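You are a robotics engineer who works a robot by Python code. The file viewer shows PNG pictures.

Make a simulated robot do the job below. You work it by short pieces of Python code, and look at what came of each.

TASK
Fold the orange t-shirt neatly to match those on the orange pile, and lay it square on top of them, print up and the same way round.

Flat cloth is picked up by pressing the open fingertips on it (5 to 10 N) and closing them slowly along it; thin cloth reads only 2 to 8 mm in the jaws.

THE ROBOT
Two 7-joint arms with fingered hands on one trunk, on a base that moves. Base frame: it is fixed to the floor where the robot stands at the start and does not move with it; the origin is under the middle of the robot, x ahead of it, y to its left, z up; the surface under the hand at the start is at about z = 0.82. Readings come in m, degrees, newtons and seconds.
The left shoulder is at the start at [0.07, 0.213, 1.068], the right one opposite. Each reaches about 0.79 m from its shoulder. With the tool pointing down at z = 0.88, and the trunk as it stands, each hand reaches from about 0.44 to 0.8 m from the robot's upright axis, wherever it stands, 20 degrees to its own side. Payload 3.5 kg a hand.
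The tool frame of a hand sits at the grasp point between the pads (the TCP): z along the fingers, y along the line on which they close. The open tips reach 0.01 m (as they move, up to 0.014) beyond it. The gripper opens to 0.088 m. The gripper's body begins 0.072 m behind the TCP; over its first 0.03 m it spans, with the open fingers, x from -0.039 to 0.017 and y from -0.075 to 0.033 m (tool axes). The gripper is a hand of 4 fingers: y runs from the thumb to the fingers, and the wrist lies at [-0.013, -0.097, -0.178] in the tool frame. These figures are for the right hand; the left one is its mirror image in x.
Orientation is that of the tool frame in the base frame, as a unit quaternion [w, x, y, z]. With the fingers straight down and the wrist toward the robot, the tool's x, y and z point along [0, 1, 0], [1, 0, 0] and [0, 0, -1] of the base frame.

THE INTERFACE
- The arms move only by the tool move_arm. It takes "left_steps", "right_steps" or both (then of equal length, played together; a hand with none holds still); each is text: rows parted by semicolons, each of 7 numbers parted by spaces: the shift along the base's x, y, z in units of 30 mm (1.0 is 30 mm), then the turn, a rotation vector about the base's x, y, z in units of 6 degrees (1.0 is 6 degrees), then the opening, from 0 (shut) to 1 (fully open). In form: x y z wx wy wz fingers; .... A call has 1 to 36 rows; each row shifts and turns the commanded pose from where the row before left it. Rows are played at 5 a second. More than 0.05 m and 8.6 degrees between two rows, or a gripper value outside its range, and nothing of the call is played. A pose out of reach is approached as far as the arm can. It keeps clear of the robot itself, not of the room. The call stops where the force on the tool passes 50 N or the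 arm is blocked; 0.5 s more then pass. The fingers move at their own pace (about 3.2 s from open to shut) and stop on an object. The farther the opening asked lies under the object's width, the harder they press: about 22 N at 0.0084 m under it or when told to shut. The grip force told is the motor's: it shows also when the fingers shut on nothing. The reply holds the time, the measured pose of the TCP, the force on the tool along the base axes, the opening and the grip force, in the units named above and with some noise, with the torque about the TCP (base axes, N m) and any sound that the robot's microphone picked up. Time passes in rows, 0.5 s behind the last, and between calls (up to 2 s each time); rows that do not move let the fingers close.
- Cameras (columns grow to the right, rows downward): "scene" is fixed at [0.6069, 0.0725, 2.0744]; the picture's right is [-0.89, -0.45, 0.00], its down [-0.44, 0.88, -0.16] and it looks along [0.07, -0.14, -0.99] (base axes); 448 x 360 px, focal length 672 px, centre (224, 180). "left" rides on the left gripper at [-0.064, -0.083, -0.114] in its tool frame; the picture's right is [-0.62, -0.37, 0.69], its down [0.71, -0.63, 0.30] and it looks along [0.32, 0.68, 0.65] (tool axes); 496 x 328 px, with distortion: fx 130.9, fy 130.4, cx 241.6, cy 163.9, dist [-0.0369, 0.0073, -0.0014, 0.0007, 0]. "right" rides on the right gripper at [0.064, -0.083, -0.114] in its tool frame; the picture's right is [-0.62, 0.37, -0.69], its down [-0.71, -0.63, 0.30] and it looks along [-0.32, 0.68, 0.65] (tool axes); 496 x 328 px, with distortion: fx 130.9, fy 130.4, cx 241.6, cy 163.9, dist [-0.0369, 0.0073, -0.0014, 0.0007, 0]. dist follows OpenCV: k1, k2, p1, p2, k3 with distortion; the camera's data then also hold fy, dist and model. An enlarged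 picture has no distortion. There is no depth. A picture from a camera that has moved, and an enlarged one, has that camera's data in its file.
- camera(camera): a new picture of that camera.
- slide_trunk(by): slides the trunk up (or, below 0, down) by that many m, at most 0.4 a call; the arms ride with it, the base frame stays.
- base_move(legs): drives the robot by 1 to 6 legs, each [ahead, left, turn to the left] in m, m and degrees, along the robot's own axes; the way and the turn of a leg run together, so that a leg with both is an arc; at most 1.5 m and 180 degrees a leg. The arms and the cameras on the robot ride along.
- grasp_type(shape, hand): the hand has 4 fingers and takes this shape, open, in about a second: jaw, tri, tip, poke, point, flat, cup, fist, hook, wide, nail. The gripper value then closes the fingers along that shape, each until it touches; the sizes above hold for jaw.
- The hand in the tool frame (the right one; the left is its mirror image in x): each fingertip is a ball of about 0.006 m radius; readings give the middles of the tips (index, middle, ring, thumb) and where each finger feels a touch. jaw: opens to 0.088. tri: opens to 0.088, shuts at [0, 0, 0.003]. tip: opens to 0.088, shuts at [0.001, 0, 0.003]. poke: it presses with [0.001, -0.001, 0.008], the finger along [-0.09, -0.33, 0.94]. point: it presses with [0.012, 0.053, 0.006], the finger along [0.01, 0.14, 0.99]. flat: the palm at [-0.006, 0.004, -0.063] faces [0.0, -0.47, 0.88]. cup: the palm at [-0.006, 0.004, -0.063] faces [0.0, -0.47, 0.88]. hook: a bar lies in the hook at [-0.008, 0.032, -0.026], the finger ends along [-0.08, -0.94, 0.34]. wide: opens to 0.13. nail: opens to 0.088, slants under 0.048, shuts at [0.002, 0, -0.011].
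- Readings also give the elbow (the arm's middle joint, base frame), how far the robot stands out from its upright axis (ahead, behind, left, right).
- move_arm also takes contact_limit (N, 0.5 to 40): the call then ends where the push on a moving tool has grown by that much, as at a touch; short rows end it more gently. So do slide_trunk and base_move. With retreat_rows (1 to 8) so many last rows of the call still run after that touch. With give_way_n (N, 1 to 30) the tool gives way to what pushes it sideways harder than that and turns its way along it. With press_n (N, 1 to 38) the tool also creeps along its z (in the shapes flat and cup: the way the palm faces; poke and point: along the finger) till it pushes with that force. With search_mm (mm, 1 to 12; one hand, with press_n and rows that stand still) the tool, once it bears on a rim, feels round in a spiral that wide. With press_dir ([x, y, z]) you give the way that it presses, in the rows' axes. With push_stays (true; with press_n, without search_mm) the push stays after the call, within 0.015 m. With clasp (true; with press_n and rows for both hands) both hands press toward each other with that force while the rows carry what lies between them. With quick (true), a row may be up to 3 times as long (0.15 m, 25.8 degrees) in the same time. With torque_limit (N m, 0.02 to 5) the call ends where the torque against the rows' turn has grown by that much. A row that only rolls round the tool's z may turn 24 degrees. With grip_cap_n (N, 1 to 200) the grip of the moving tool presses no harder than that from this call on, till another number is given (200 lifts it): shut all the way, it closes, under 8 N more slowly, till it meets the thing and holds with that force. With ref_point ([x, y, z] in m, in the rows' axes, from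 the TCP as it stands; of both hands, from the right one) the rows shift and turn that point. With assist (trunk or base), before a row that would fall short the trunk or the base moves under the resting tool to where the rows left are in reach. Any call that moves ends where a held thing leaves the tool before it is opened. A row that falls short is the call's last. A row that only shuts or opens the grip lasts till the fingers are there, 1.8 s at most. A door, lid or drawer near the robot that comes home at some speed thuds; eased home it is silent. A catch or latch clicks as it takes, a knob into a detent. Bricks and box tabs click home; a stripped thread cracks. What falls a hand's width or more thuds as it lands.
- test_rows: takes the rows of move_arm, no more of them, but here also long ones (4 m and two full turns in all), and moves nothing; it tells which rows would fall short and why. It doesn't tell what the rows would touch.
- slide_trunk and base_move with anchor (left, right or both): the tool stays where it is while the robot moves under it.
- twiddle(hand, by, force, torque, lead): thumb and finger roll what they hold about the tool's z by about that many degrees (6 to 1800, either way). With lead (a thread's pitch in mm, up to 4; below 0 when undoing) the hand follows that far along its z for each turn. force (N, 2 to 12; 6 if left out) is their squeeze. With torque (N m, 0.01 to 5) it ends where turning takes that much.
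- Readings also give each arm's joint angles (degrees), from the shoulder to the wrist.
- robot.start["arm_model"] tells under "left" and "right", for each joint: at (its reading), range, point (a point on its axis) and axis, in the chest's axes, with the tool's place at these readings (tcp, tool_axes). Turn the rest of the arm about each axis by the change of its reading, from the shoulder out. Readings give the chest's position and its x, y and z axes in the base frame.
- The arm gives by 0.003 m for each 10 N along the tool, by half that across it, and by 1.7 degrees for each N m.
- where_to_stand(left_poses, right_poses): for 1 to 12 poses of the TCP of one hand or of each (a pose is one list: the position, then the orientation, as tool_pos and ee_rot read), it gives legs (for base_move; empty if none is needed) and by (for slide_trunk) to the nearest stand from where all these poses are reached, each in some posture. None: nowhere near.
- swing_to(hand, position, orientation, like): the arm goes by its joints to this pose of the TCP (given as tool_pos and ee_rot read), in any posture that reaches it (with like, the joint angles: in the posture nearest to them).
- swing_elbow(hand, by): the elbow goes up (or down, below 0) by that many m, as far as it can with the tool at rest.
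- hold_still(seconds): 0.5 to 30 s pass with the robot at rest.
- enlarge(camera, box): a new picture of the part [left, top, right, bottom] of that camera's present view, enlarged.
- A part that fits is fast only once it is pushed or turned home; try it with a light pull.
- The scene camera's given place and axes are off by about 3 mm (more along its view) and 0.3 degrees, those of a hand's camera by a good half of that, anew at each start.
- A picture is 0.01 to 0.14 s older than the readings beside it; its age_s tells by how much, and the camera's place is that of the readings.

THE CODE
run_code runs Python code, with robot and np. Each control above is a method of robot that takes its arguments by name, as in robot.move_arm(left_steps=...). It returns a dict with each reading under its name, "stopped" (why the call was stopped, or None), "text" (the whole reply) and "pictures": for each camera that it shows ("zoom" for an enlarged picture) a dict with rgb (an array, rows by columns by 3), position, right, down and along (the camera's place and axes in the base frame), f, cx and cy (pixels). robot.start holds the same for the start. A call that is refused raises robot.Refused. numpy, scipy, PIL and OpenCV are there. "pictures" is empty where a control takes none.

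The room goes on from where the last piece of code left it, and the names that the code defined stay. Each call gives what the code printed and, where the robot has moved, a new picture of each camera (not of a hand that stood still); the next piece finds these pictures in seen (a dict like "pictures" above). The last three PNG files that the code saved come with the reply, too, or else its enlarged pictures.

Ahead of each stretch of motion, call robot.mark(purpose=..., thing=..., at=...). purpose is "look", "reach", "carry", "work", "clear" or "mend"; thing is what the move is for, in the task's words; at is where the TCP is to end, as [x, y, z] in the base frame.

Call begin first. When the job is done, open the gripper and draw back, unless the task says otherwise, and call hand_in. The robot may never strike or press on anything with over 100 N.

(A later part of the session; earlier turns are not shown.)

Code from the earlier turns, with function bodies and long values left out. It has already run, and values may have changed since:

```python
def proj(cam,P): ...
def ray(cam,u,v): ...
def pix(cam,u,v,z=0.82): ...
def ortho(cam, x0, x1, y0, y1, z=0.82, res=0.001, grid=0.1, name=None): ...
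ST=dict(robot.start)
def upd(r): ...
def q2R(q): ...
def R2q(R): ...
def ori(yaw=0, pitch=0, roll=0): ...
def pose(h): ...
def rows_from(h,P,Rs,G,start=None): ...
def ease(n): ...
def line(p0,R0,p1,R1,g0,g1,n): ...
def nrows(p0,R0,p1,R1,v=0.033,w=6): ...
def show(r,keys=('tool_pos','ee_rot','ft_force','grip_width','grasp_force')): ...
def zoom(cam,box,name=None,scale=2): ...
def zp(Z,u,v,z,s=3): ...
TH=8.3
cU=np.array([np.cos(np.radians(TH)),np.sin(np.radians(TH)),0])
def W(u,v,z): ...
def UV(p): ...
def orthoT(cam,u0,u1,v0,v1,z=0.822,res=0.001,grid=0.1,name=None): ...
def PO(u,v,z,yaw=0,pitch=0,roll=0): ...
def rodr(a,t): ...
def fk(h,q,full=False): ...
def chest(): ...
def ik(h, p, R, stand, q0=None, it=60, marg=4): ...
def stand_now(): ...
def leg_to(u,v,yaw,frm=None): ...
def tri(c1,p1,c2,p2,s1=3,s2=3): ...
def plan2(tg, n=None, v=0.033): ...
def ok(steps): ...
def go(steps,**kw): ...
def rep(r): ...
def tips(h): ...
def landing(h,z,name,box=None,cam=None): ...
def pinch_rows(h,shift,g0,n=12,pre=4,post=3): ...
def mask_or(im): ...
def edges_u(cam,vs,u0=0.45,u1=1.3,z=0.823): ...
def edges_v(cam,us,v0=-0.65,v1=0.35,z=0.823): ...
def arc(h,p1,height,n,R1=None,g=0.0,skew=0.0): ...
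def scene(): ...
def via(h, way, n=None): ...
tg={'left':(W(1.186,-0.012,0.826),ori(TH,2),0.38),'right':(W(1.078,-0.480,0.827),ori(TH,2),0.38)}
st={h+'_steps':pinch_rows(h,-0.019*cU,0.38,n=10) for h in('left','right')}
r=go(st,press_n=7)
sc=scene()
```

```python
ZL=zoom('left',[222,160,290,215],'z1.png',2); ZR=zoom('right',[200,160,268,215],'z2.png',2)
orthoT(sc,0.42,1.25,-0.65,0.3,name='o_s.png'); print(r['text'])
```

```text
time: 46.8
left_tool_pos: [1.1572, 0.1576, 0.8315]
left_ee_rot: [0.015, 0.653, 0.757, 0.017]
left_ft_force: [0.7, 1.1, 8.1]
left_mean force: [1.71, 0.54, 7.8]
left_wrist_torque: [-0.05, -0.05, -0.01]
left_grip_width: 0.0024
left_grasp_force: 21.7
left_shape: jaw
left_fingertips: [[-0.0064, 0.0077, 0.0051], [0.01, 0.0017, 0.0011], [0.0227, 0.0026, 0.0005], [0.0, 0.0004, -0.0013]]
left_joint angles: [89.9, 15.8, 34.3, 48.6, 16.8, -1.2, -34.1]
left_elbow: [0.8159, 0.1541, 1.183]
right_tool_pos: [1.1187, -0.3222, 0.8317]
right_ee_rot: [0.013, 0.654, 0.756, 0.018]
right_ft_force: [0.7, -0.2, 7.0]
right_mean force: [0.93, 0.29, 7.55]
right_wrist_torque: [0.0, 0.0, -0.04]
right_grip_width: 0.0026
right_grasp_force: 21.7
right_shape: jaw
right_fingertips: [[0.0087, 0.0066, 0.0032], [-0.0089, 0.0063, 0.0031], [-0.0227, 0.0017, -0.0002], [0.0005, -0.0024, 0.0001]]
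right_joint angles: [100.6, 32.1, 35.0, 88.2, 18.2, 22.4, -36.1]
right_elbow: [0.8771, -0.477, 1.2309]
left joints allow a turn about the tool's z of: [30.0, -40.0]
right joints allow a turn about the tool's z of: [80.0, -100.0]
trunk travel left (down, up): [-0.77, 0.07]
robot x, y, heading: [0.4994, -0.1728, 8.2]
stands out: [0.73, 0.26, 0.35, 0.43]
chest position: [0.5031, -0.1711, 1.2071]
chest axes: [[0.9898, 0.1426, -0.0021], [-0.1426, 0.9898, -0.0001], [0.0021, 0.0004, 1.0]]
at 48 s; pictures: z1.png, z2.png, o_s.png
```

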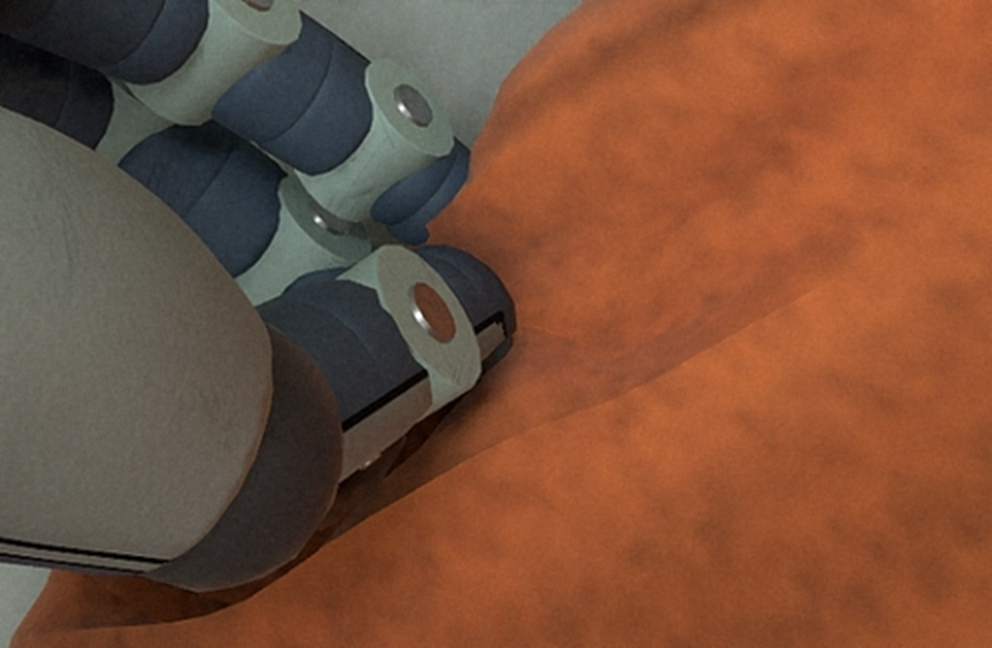

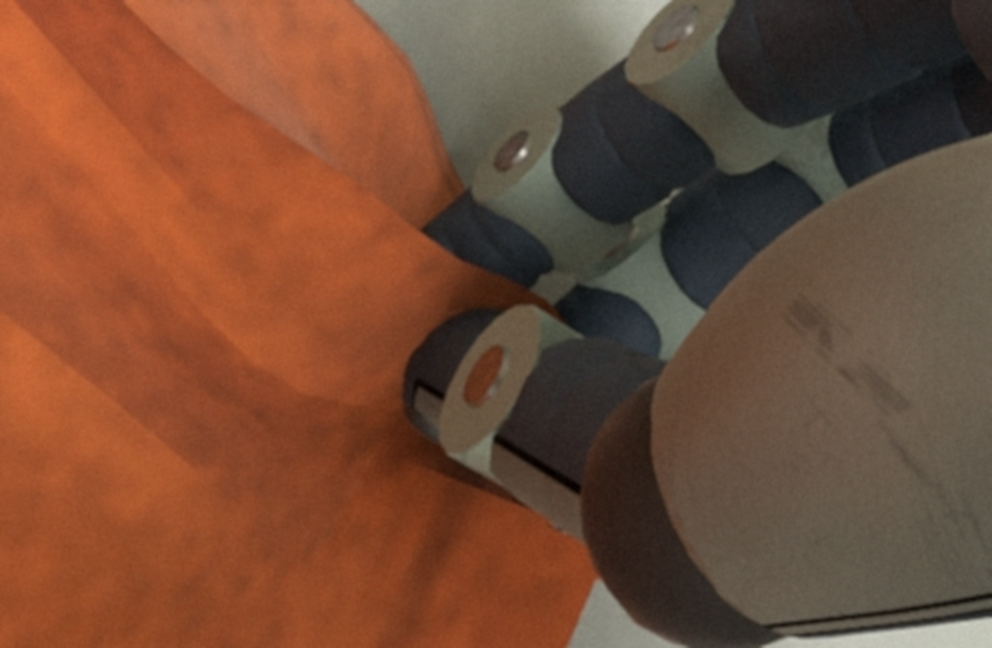

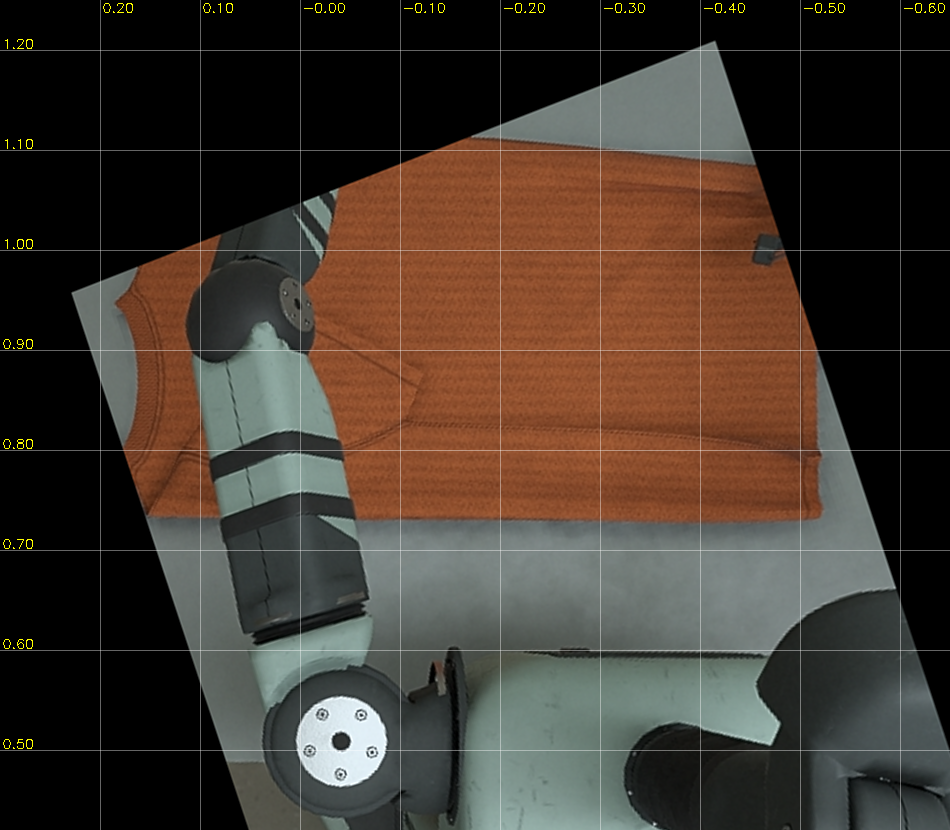

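```python
robot.mark(purpose='work',thing='fold the far side of the orange t-shirt in',at=W(0.85,-0.012,0.85).tolist())
tg={'left':(W(1.165,-0.012,0.858),ori(TH,2),0),'right':(W(1.058,-0.480,0.846),ori(TH,2),0)}
r=go(plan2(tg,n=4)); print(ST['left_fingertips'],ST['right_fingertips'])
ZL=zoom('left',[200,120,340,250],'z1.png',2); ZR=zoom('right',[160,130,290,240],'z2.png',2)
```

```text
t 49.0 stopped: None
  left [ 1.1629 -0.0128  0.8524] yaw/roll/pitch [-0.  -0.2  1.7] F [0.0, 0.2, 0.1] w 0.0014 gf 21.9
  right [ 1.0557 -0.4797  0.8411] yaw/roll/pitch [-0.1 -0.1  1.3] F [0.3, 0.1, 0.0] w 0.0007 gf 22.1
   ["left joints allow a turn about the tool's z of: [40.0, -40.0]", "right joints allow a turn about the tool's z of: [80.0, -100.0]"]
[[-0.0067, 0.008, 0.0049], [0.008, 0.002, 0.0006], [0.0232, 0.0011, 0.0001], [-0.002, -0.0001, -0.0015]] [[0.0055, 0.0064, 0.0029], [-0.011, 0.0059, 0.004], [-0.0237, 0.0007, 0.0002], [-0.0012, -0.0018, 0.0]]
at 49 s; pictures: scene, right, left, z1.png, z2.png
```

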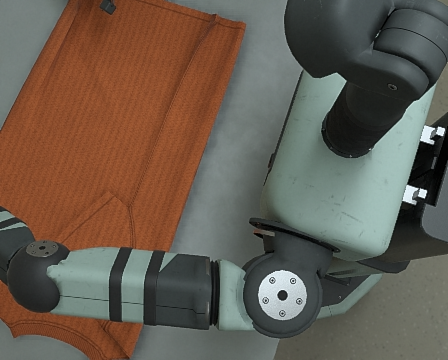

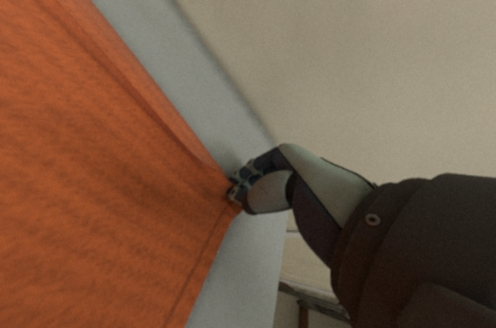

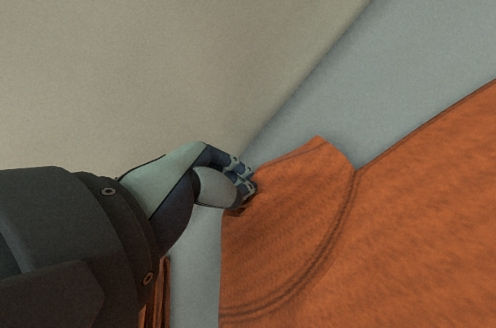

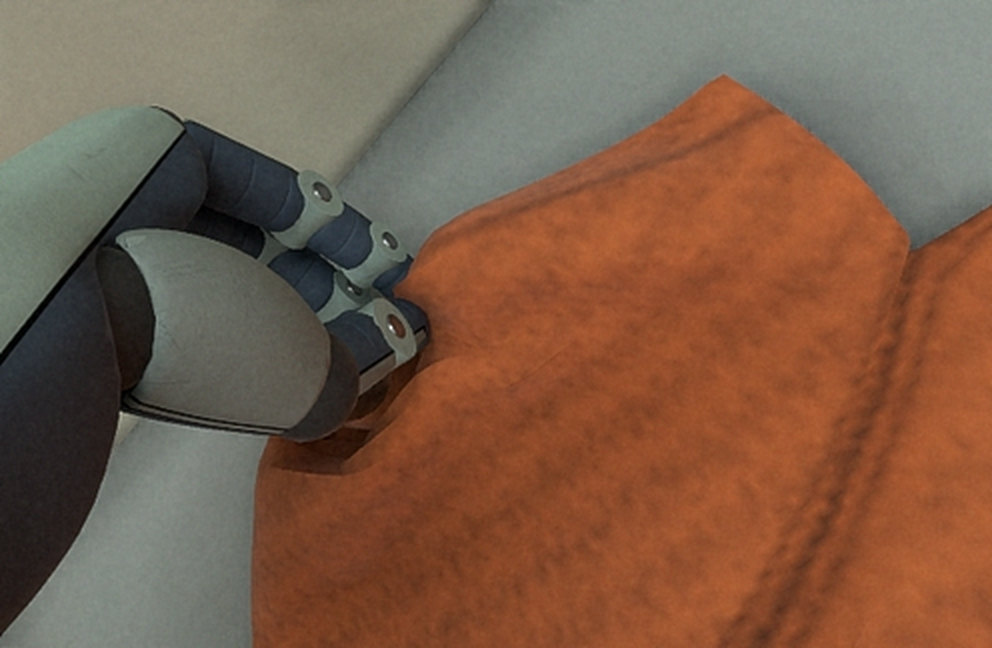

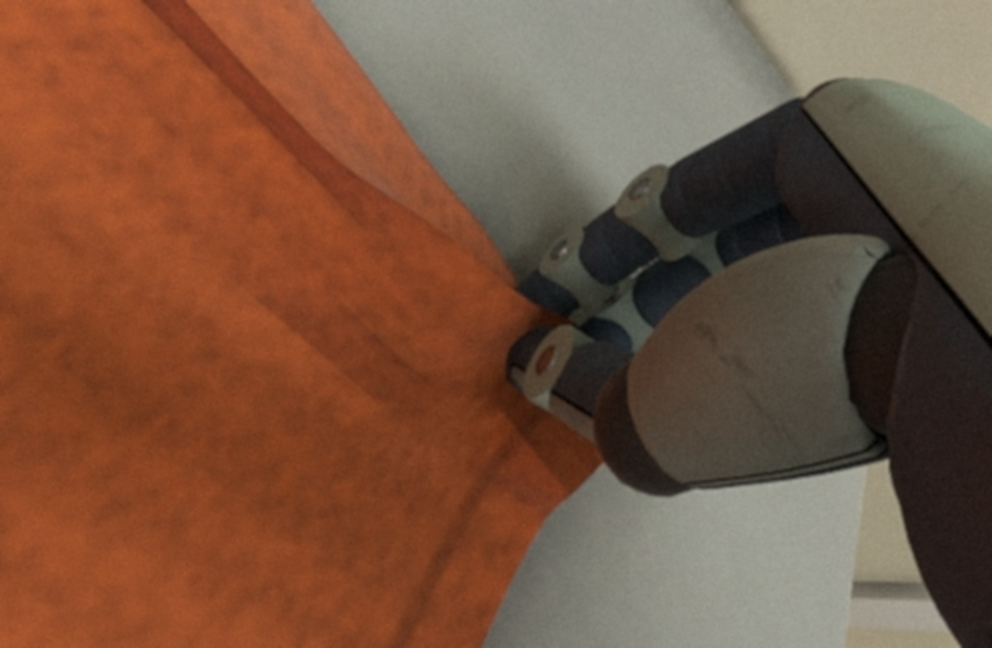

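```python
st={'left_steps':arc('left',W(0.835,-0.012,0.856),0.13,19,ori(TH,24)),'right_steps':arc('right',W(0.955,-0.480,0.849),0.035,19,ori(TH,24))}
if ok(st):
    r=go(st)
    sc=scene(); orthoT(sc,0.42,1.25,-0.65,0.3,name='o_s.png')
    edges_u(sc,[-0.5,-0.44,-0.4,-0.3,-0.2,-0.13,-0.05,0.0,0.1,0.14],z=0.826)
    ZL=zoom('left',[185,60,400,270],'z1.png'); ZR=zoom('right',[90,60,310,270],'z2.png')
```

```text
left hand would fall short: row 13, 14, 15 (row 13: joint 4 at its end (1 is at the shoulder); short by 0.006 m and 0.0 degrees; another posture of the arm reaches the last pose; with assist the robot looks for a place from which the rows are in reach)
left fingertips at the last pose, as now bent (base frame): [[0.839, 0.102, 0.855], [0.83, 0.116, 0.855], [0.827, 0.131, 0.856], [0.829, 0.106, 0.856]]
right fingertips at the last pose, as now bent (base frame): [[1.021, -0.331, 0.85], [1.023, -0.347, 0.849], [1.018, -0.359, 0.85], [1.013, -0.338, 0.849]]
at 49 s; pictures: scene
```

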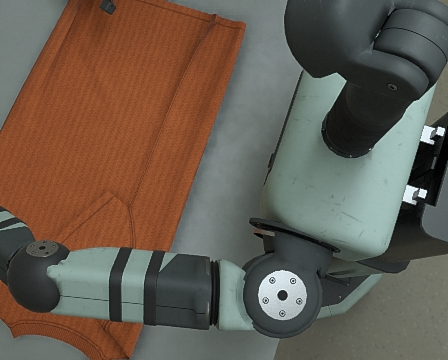

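```python
st={'left_steps':via('left',[(4,(1.135,-0.012,0.925),(0,4),0),(8,(1.04,-0.012,0.975),(0,8),0),(12,(0.935,-0.012,0.945),(0,14),0),(16,(0.862,-0.012,0.882),(0,20),0),(19,(0.835,-0.012,0.856),(0,23),0)]),
    'right_steps':arc('right',W(0.955,-0.480,0.849),0.035,19,ori(TH,24))}
if ok(st):
    r=go(st)
    sc=scene(); orthoT(sc,0.42,1.25,-0.65,0.3,name='o_s.png')
    edges_u(sc,[-0.5,-0.44,-0.4,-0.3,-0.2,-0.13,-0.05,0.0,0.1,0.14],z=0.826)
    ZL=zoom('left',[185,60,400,270],'z1.png'); ZR=zoom('right',[90,60,310,270],'z2.png')
```

```text
t 54.5 stopped: None
  left [ 0.8359 -0.0132  0.8559] yaw/roll/pitch [ 0.   0.3 22.9] F [0.0, -0.1, 0.0] w 0.0012 gf 22.0
  right [ 0.9556 -0.4802  0.8496] yaw/roll/pitch [ 0.1  0.  24.1] F [-0.2, 0.6, 0.1] w 0.0007 gf 21.5
   ["left joints allow a turn about the tool's z of: [120.0, 0.0]", "right joints allow a turn about the tool's z of: [90.0, -180.0]"]
v=-0.500 [(0.7305, 'in'), (0.8365, 'out'), (0.8395, 'in'), (0.852, 'out'), (0.865, 'in'), (0.917, 'out')]
v=-0.440 [(0.7285, 'in'), (1.009, 'out')]
v=-0.400 [(0.7275, 'in'), (1.0105, 'out')]
v=-0.300 [(0.7295, 'in'), (1.008, 'out')]
v=-0.200 [(0.7305, 'in'), (1.0055, 'out')]
v=-0.130 [(0.7305, 'in'), (1.0055, 'out')]
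v=-0.050 [(0.7395, 'in'), (1.002, 'out')]
v=0.000 [(0.8645, 'in'), (0.999, 'out')]
v=0.100 [(0.7335, 'in')]
v=0.140 [(0.734, 'in'), (0.987, 'out')]
at 55 s; pictures: scene, right, left, o_s.png, z1.png, z2.png
```

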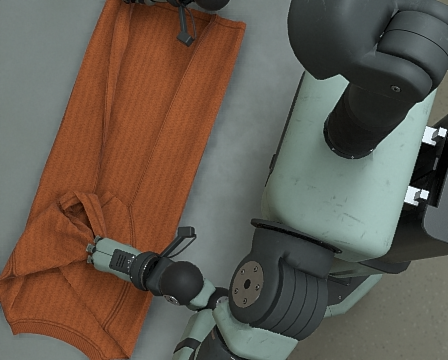

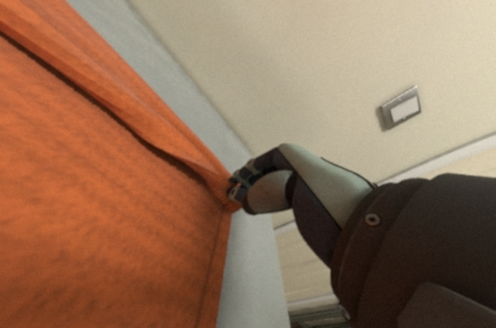

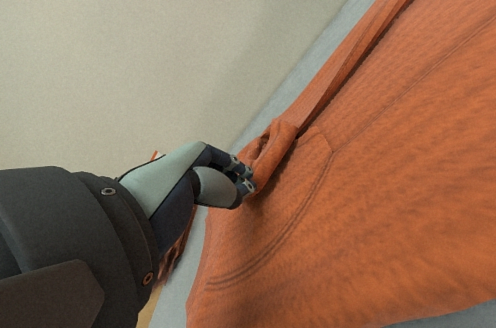

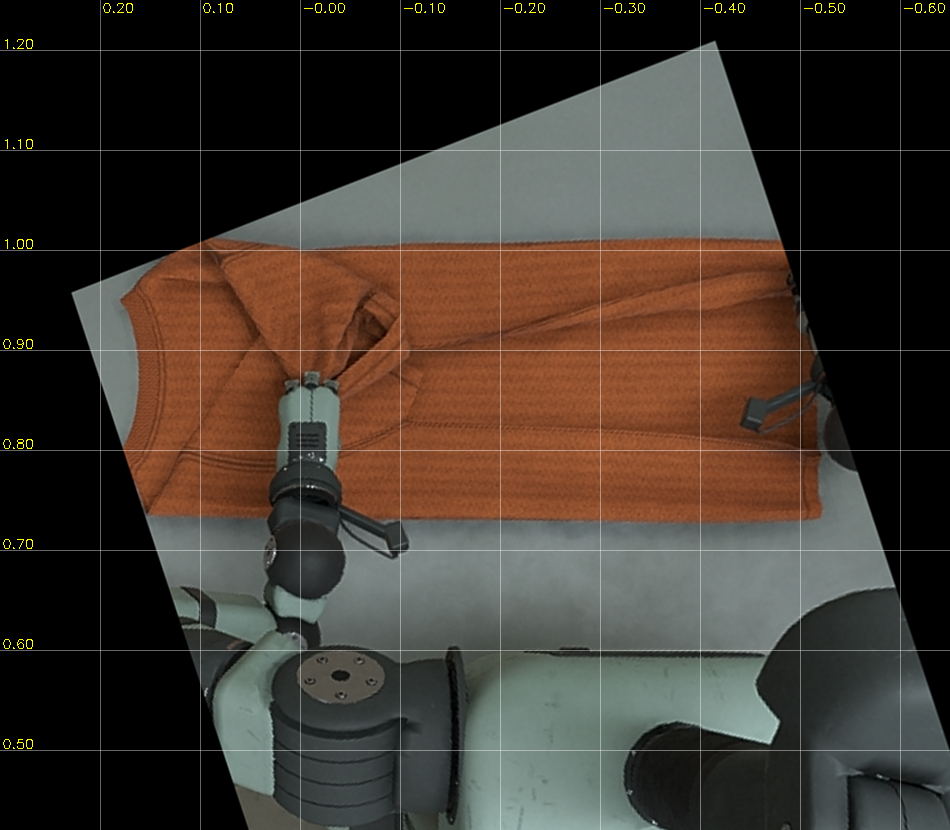

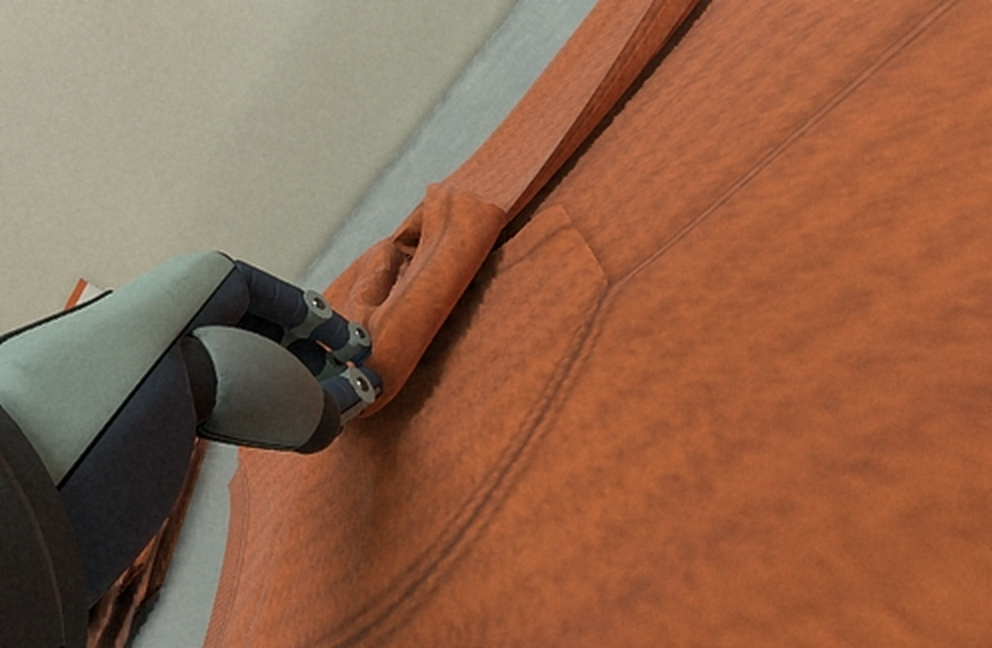

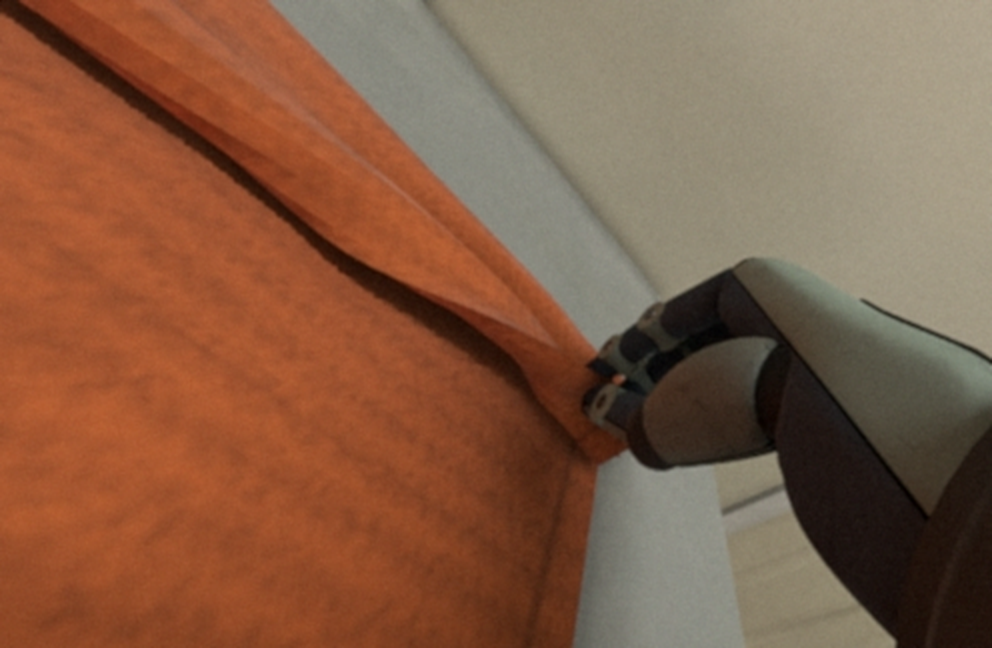

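```python
Zs=zoom('scene',[0,170,170,350],'z1.png',3)
orthoT(Zs,0.72,1.08,-0.2,0.22,z=0.83,res=0.0004,grid=0.05,name='o_s.png')
ZL=zoom('left',[235,100,325,205],'z2.png',3)
```

```text
at 55 s; pictures: z1.png, o_s.png, z2.png
```

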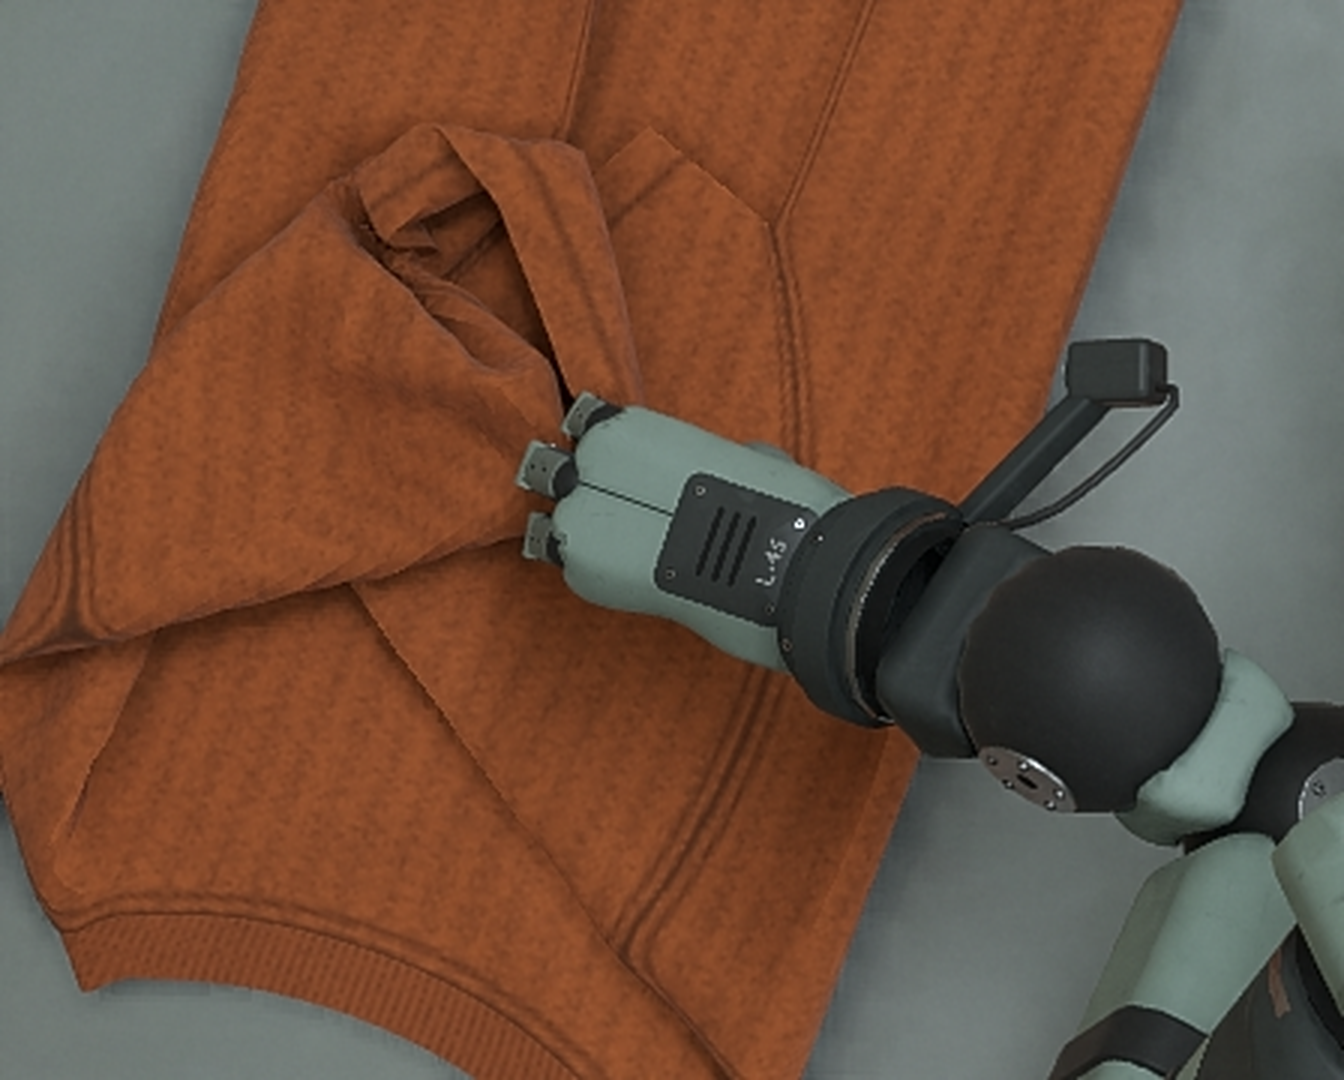

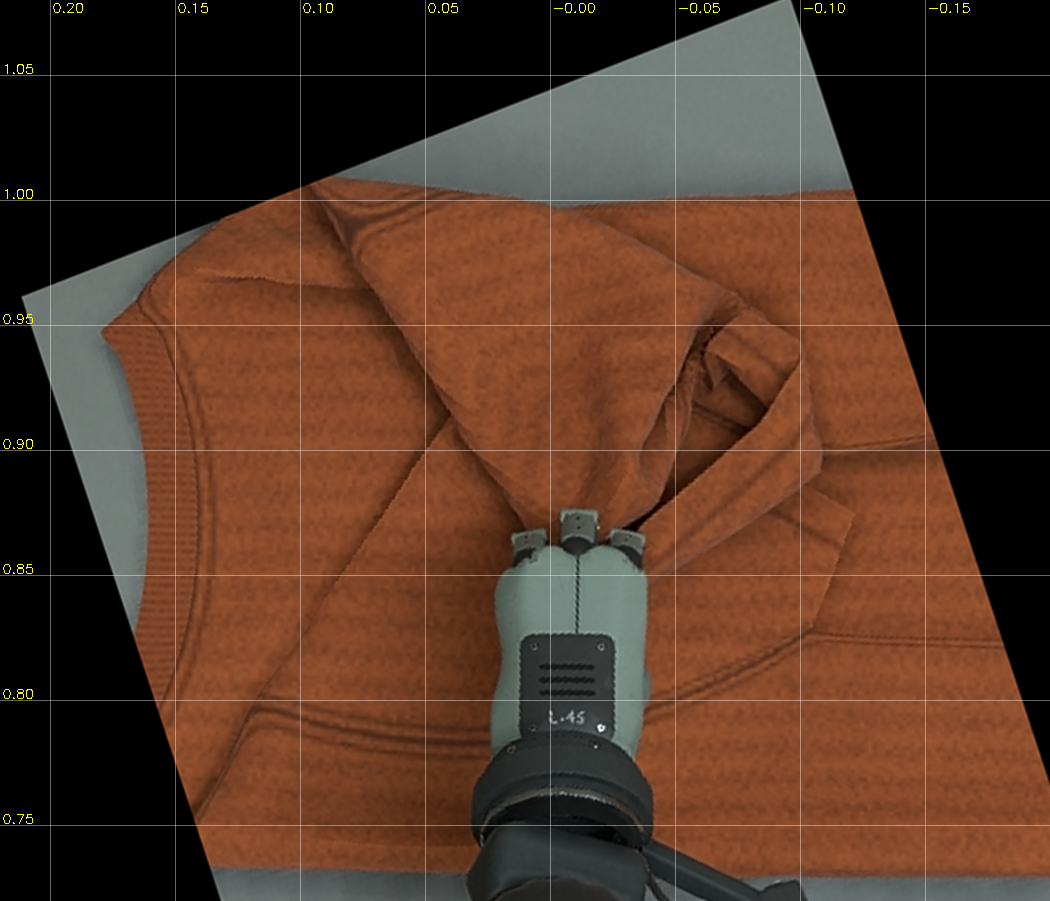

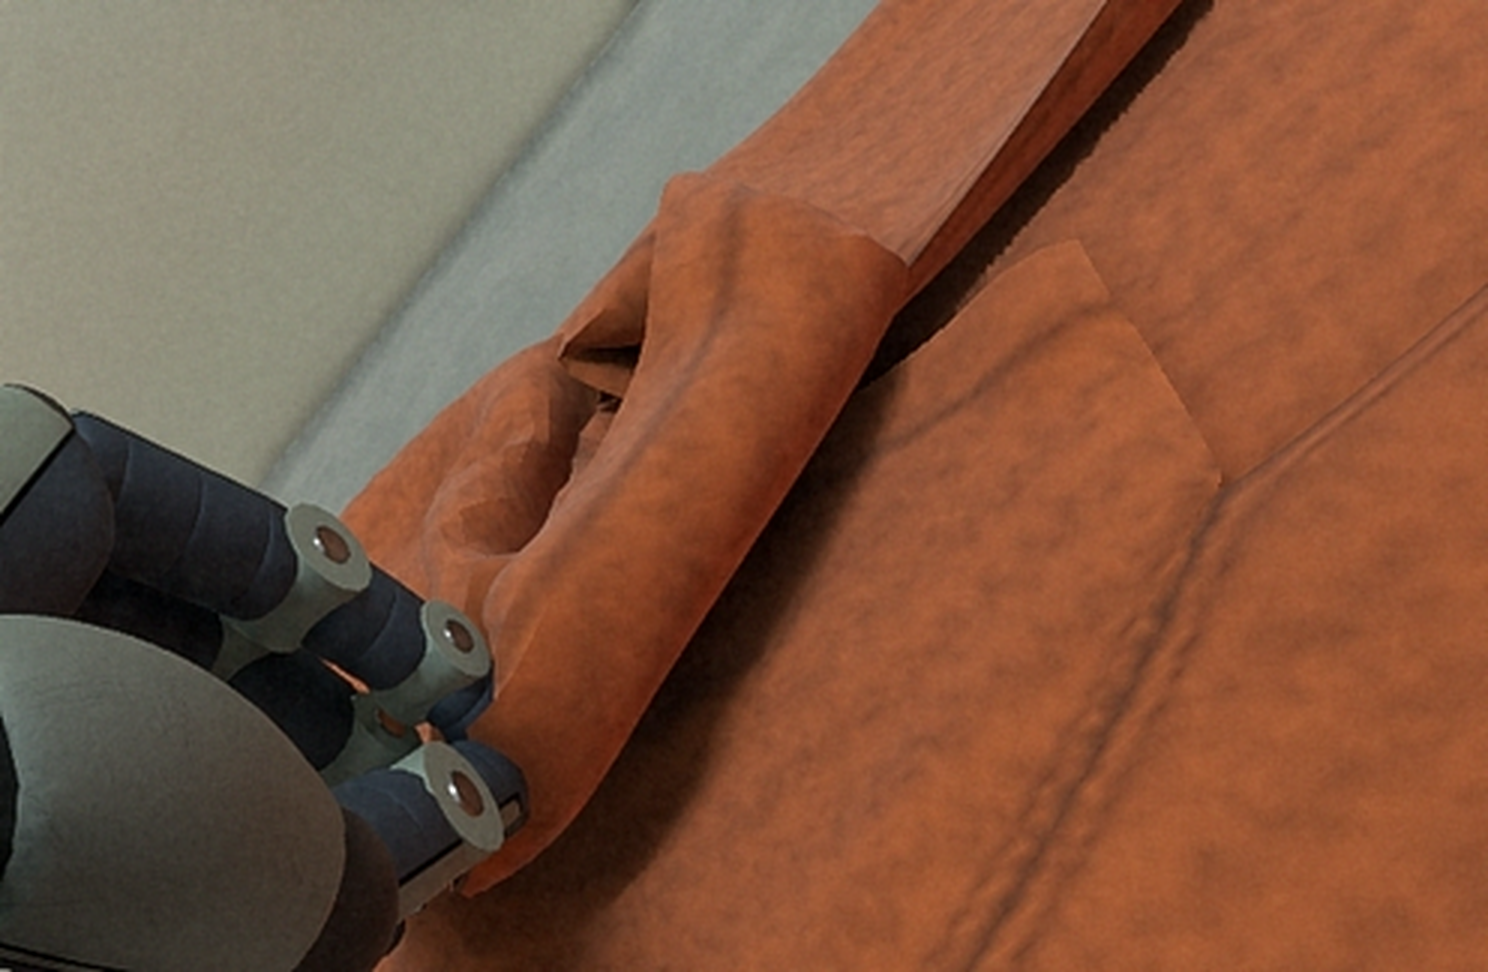

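```python
st={'left_steps':via('left',[(3,(0.836,-0.010,0.854),(0,23),0),(9,(0.822,-0.008,0.852),(0,20),0.4),(11,(0.82,-0.004,0.86),(0,17),0.45),(14,(0.82,0.04,0.90),(0,8),0.5),(18,(0.82,0.11,0.925),(0,3),0.55)]),
    'right_steps':via('right',[(3,(0.940,-0.480,0.849),(0,26),0),(9,(0.924,-0.480,0.846),(0,28),0.4),(11,(0.918,-0.480,0.858),(0,26),0.4),(14,(0.915,-0.480,0.89),(0,15),0.4),(18,(0.92,-0.480,0.91),(0,5),0.4)])}
if ok(st):
    robot.mark(purpose='clear',thing='the far flap of the orange t-shirt',at=W(0.82,0.11,0.925).tolist())
    r=go(st)
    sc=scene(); orthoT(sc,0.6,1.15,-0.6,0.25,res=0.0007,name='o_s.png')
    edges_u(sc,[-0.47,-0.44,-0.4,-0.3,-0.2,-0.13,-0.05,0.0,0.1,0.14],z=0.826)
    Zs=zoom('scene',[0,170,170,350],'z1.png',3); ZR=zoom('right',[90,60,310,270],'z2.png')
```

```text
left hand would fall short: row 13, 14 (row 13: joint 4 at its end (1 is at the shoulder); short by 0.018 m and 3.0 degrees; another posture of the arm reaches the last pose; with assist the robot looks for a place from which the rows are in reach)
left fingertips at the last pose, as now bent (base frame): [[0.805, 0.222, 0.921], [0.796, 0.236, 0.924], [0.792, 0.251, 0.925], [0.796, 0.227, 0.926]]
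right fingertips at the last pose, as now bent (base frame): [[0.986, -0.336, 0.907], [0.987, -0.352, 0.907], [0.983, -0.365, 0.91], [0.978, -0.343, 0.91]]
at 55 s; pictures: scene
```

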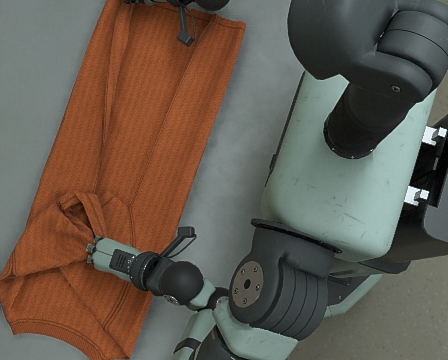

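```python
st={'left_steps':via('left',[(3,(0.836,-0.010,0.854),(0,23),0),(9,(0.823,-0.008,0.853),(0,16),0.4),(11,(0.823,-0.002,0.864),(0,10),0.45),(14,(0.828,0.055,0.885),(0,2),0.5),(18,(0.83,0.12,0.91),(0,0),0.55)]),
    'right_steps':via('right',[(3,(0.940,-0.480,0.849),(0,26),0),(9,(0.924,-0.480,0.846),(0,28),0.4),(11,(0.918,-0.480,0.858),(0,26),0.4),(14,(0.915,-0.480,0.89),(0,15),0.4),(18,(0.92,-0.480,0.91),(0,5),0.4)])}
if ok(st):
    robot.mark(purpose='clear',thing='the far flap of the orange t-shirt',at=W(0.83,0.12,0.91).tolist())
    r=go(st)
    sc=scene(); orthoT(sc,0.6,1.15,-0.6,0.25,res=0.0007,name='o_s.png')
    edges_u(sc,[-0.47,-0.44,-0.4,-0.3,-0.2,-0.13,-0.05,0.0,0.1,0.14],z=0.826)
    Zs=zoom('scene',[0,170,170,350],'z1.png',3); ZR=zoom('right',[90,60,310,270],'z2.png')
```

```text
t 58.7 stopped: None
  left [0.8302 0.1208 0.9099] yaw/roll/pitch [ 0.1 -0.1 -0.2] F [0.0, 0.0, 0.1] w 0.047 gf 0.1
  right [ 0.9203 -0.4802  0.9104] yaw/roll/pitch [ 0.3 -0.2  5.3] F [0.1, -0.2, 0.2] w 0.0343 gf 0.0
   ["left joints allow a turn about the tool's z of: [100.0, -20.0]", "right joints allow a turn about the tool's z of: [0.0, -200.0]"]
v=-0.470 [(0.7295, 'in'), (1.0035, 'out')]
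v=-0.440 [(0.7285, 'in'), (1.004, 'out')]
v=-0.400 [(0.7275, 'in'), (1.005, 'out')]
v=-0.300 [(0.7295, 'in'), (1.005, 'out')]
v=-0.200 [(0.7305, 'in'), (1.005, 'out')]
v=-0.130 [(0.578, 'in'), (0.58, 'out'), (0.5805, 'in'), (0.582, 'out'), (0.7305, 'in'), (1.005, 'out')]
v=-0.050 [(0.731, 'in'), (1.0015, 'out')]
v=0.000 [(0.731, 'in'), (0.999, 'out')]
v=0.100 [(0.7335, 'in'), (0.7715, 'out'), (0.788, 'in')]
v=0.140 [(0.915, 'in'), (0.987, 'out')]
at 59 s; pictures: scene, right, left, o_s.png, z1.png, z2.png
```

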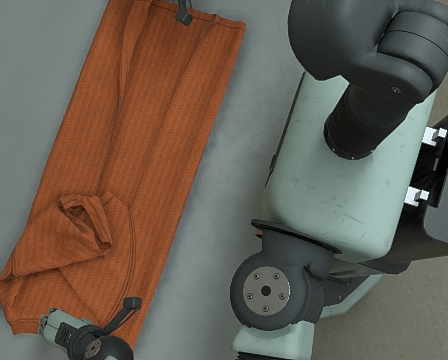

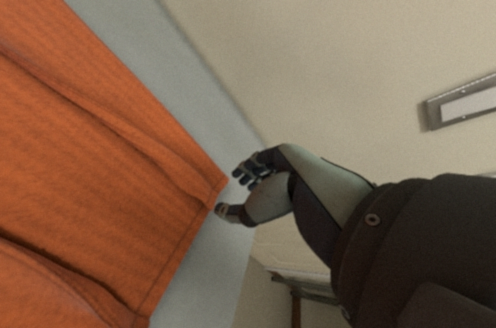

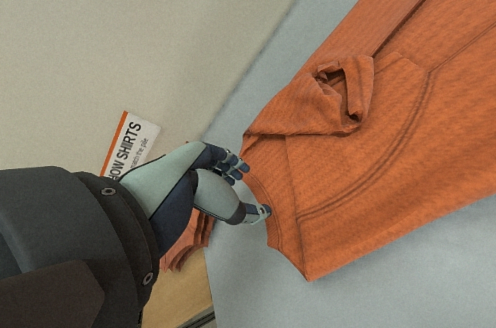

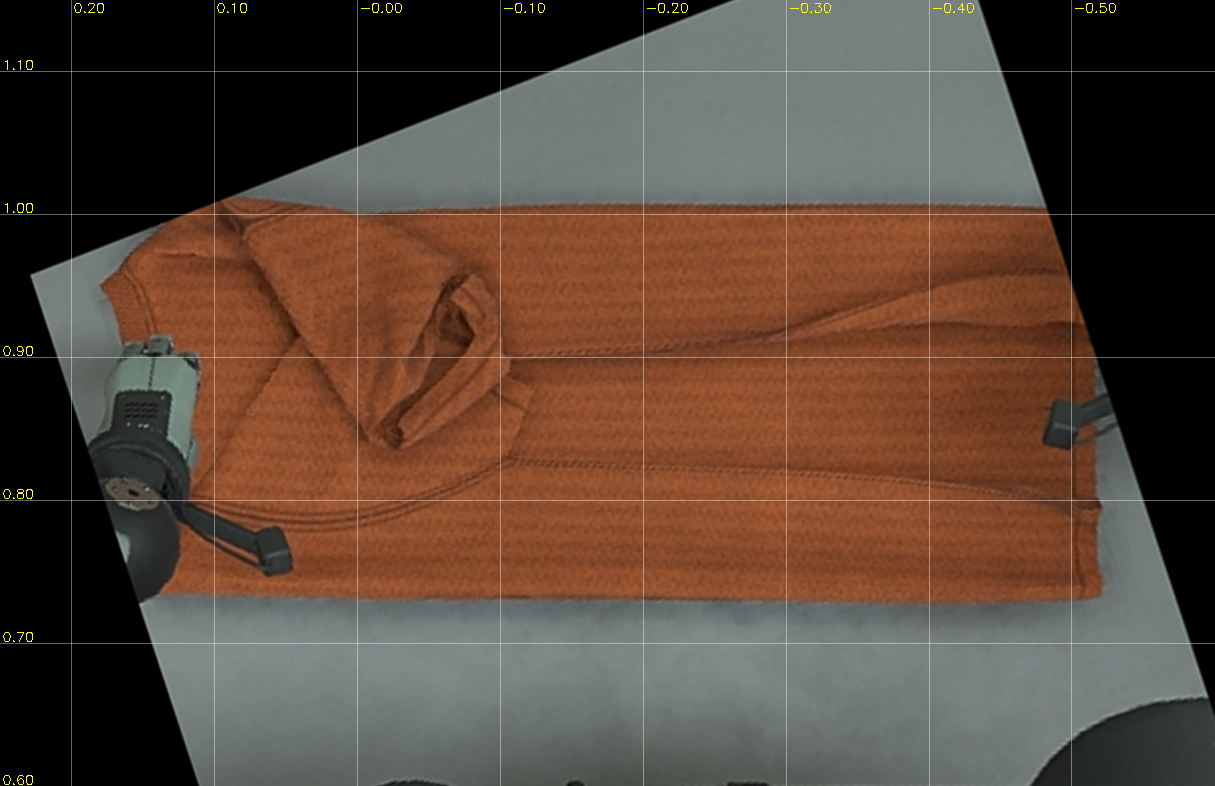

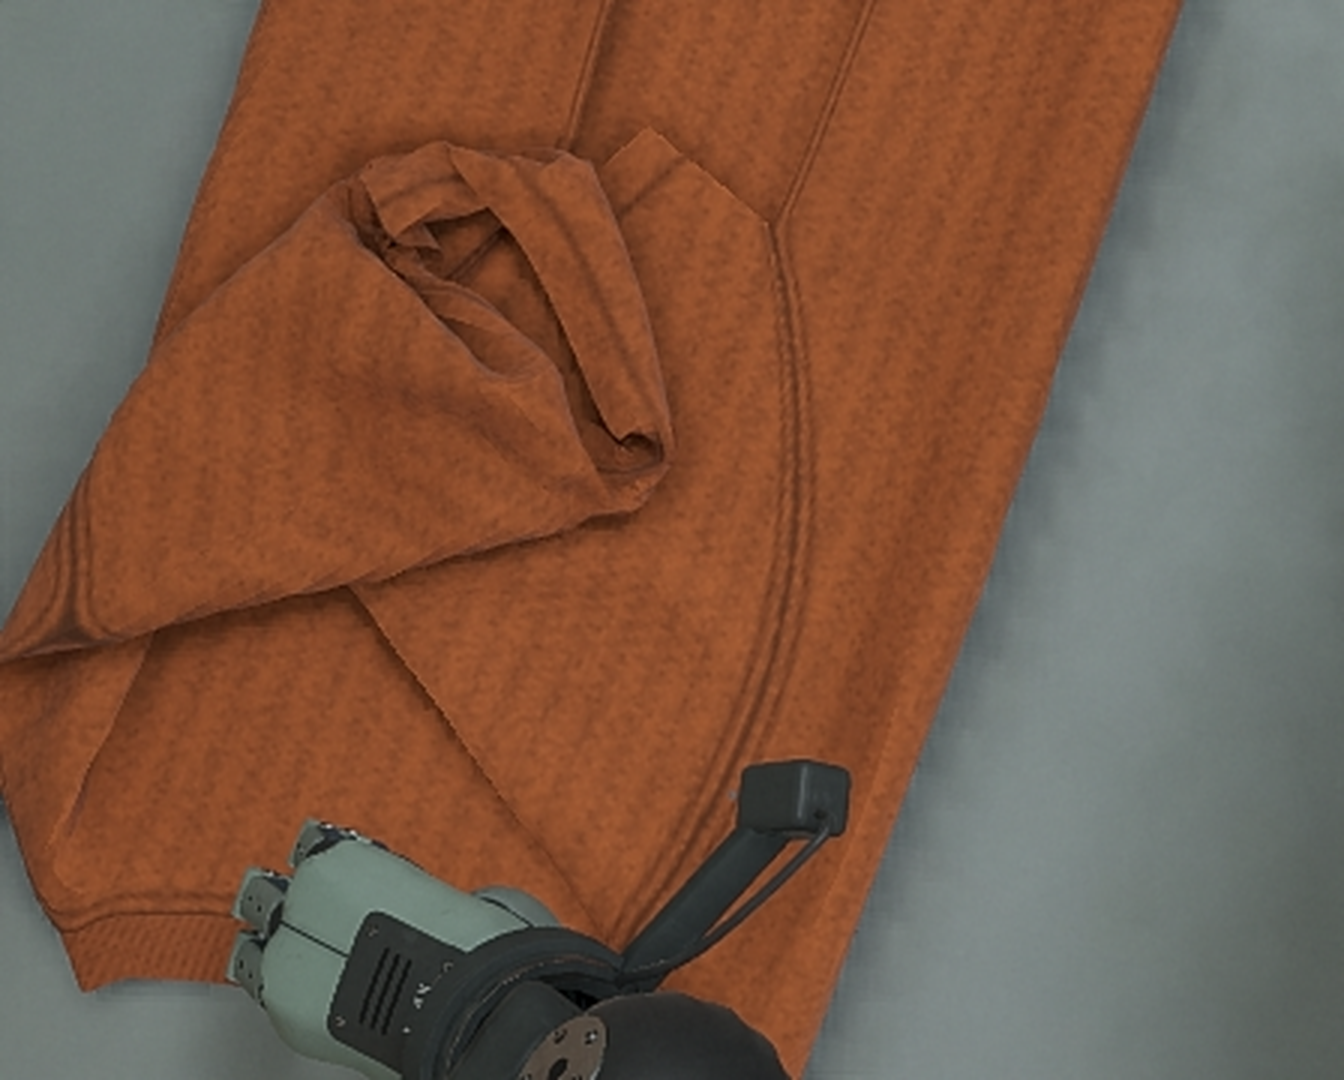

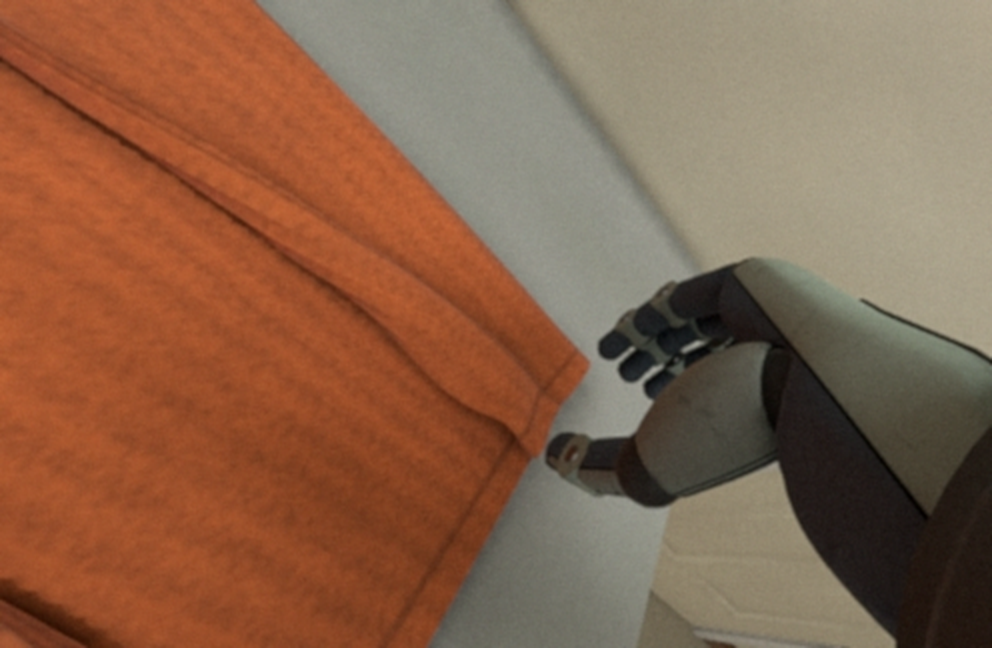

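```python
ZL=zoom('left',[295,40,395,150],'z1.png',3)
Zs=zoom('scene',[45,185,135,270],'z2.png',3)
Zh=zoom('scene',[90,0,260,130],'z3.png',3)
```

```text
at 59 s; pictures: z1.png, z2.png, z3.png
```

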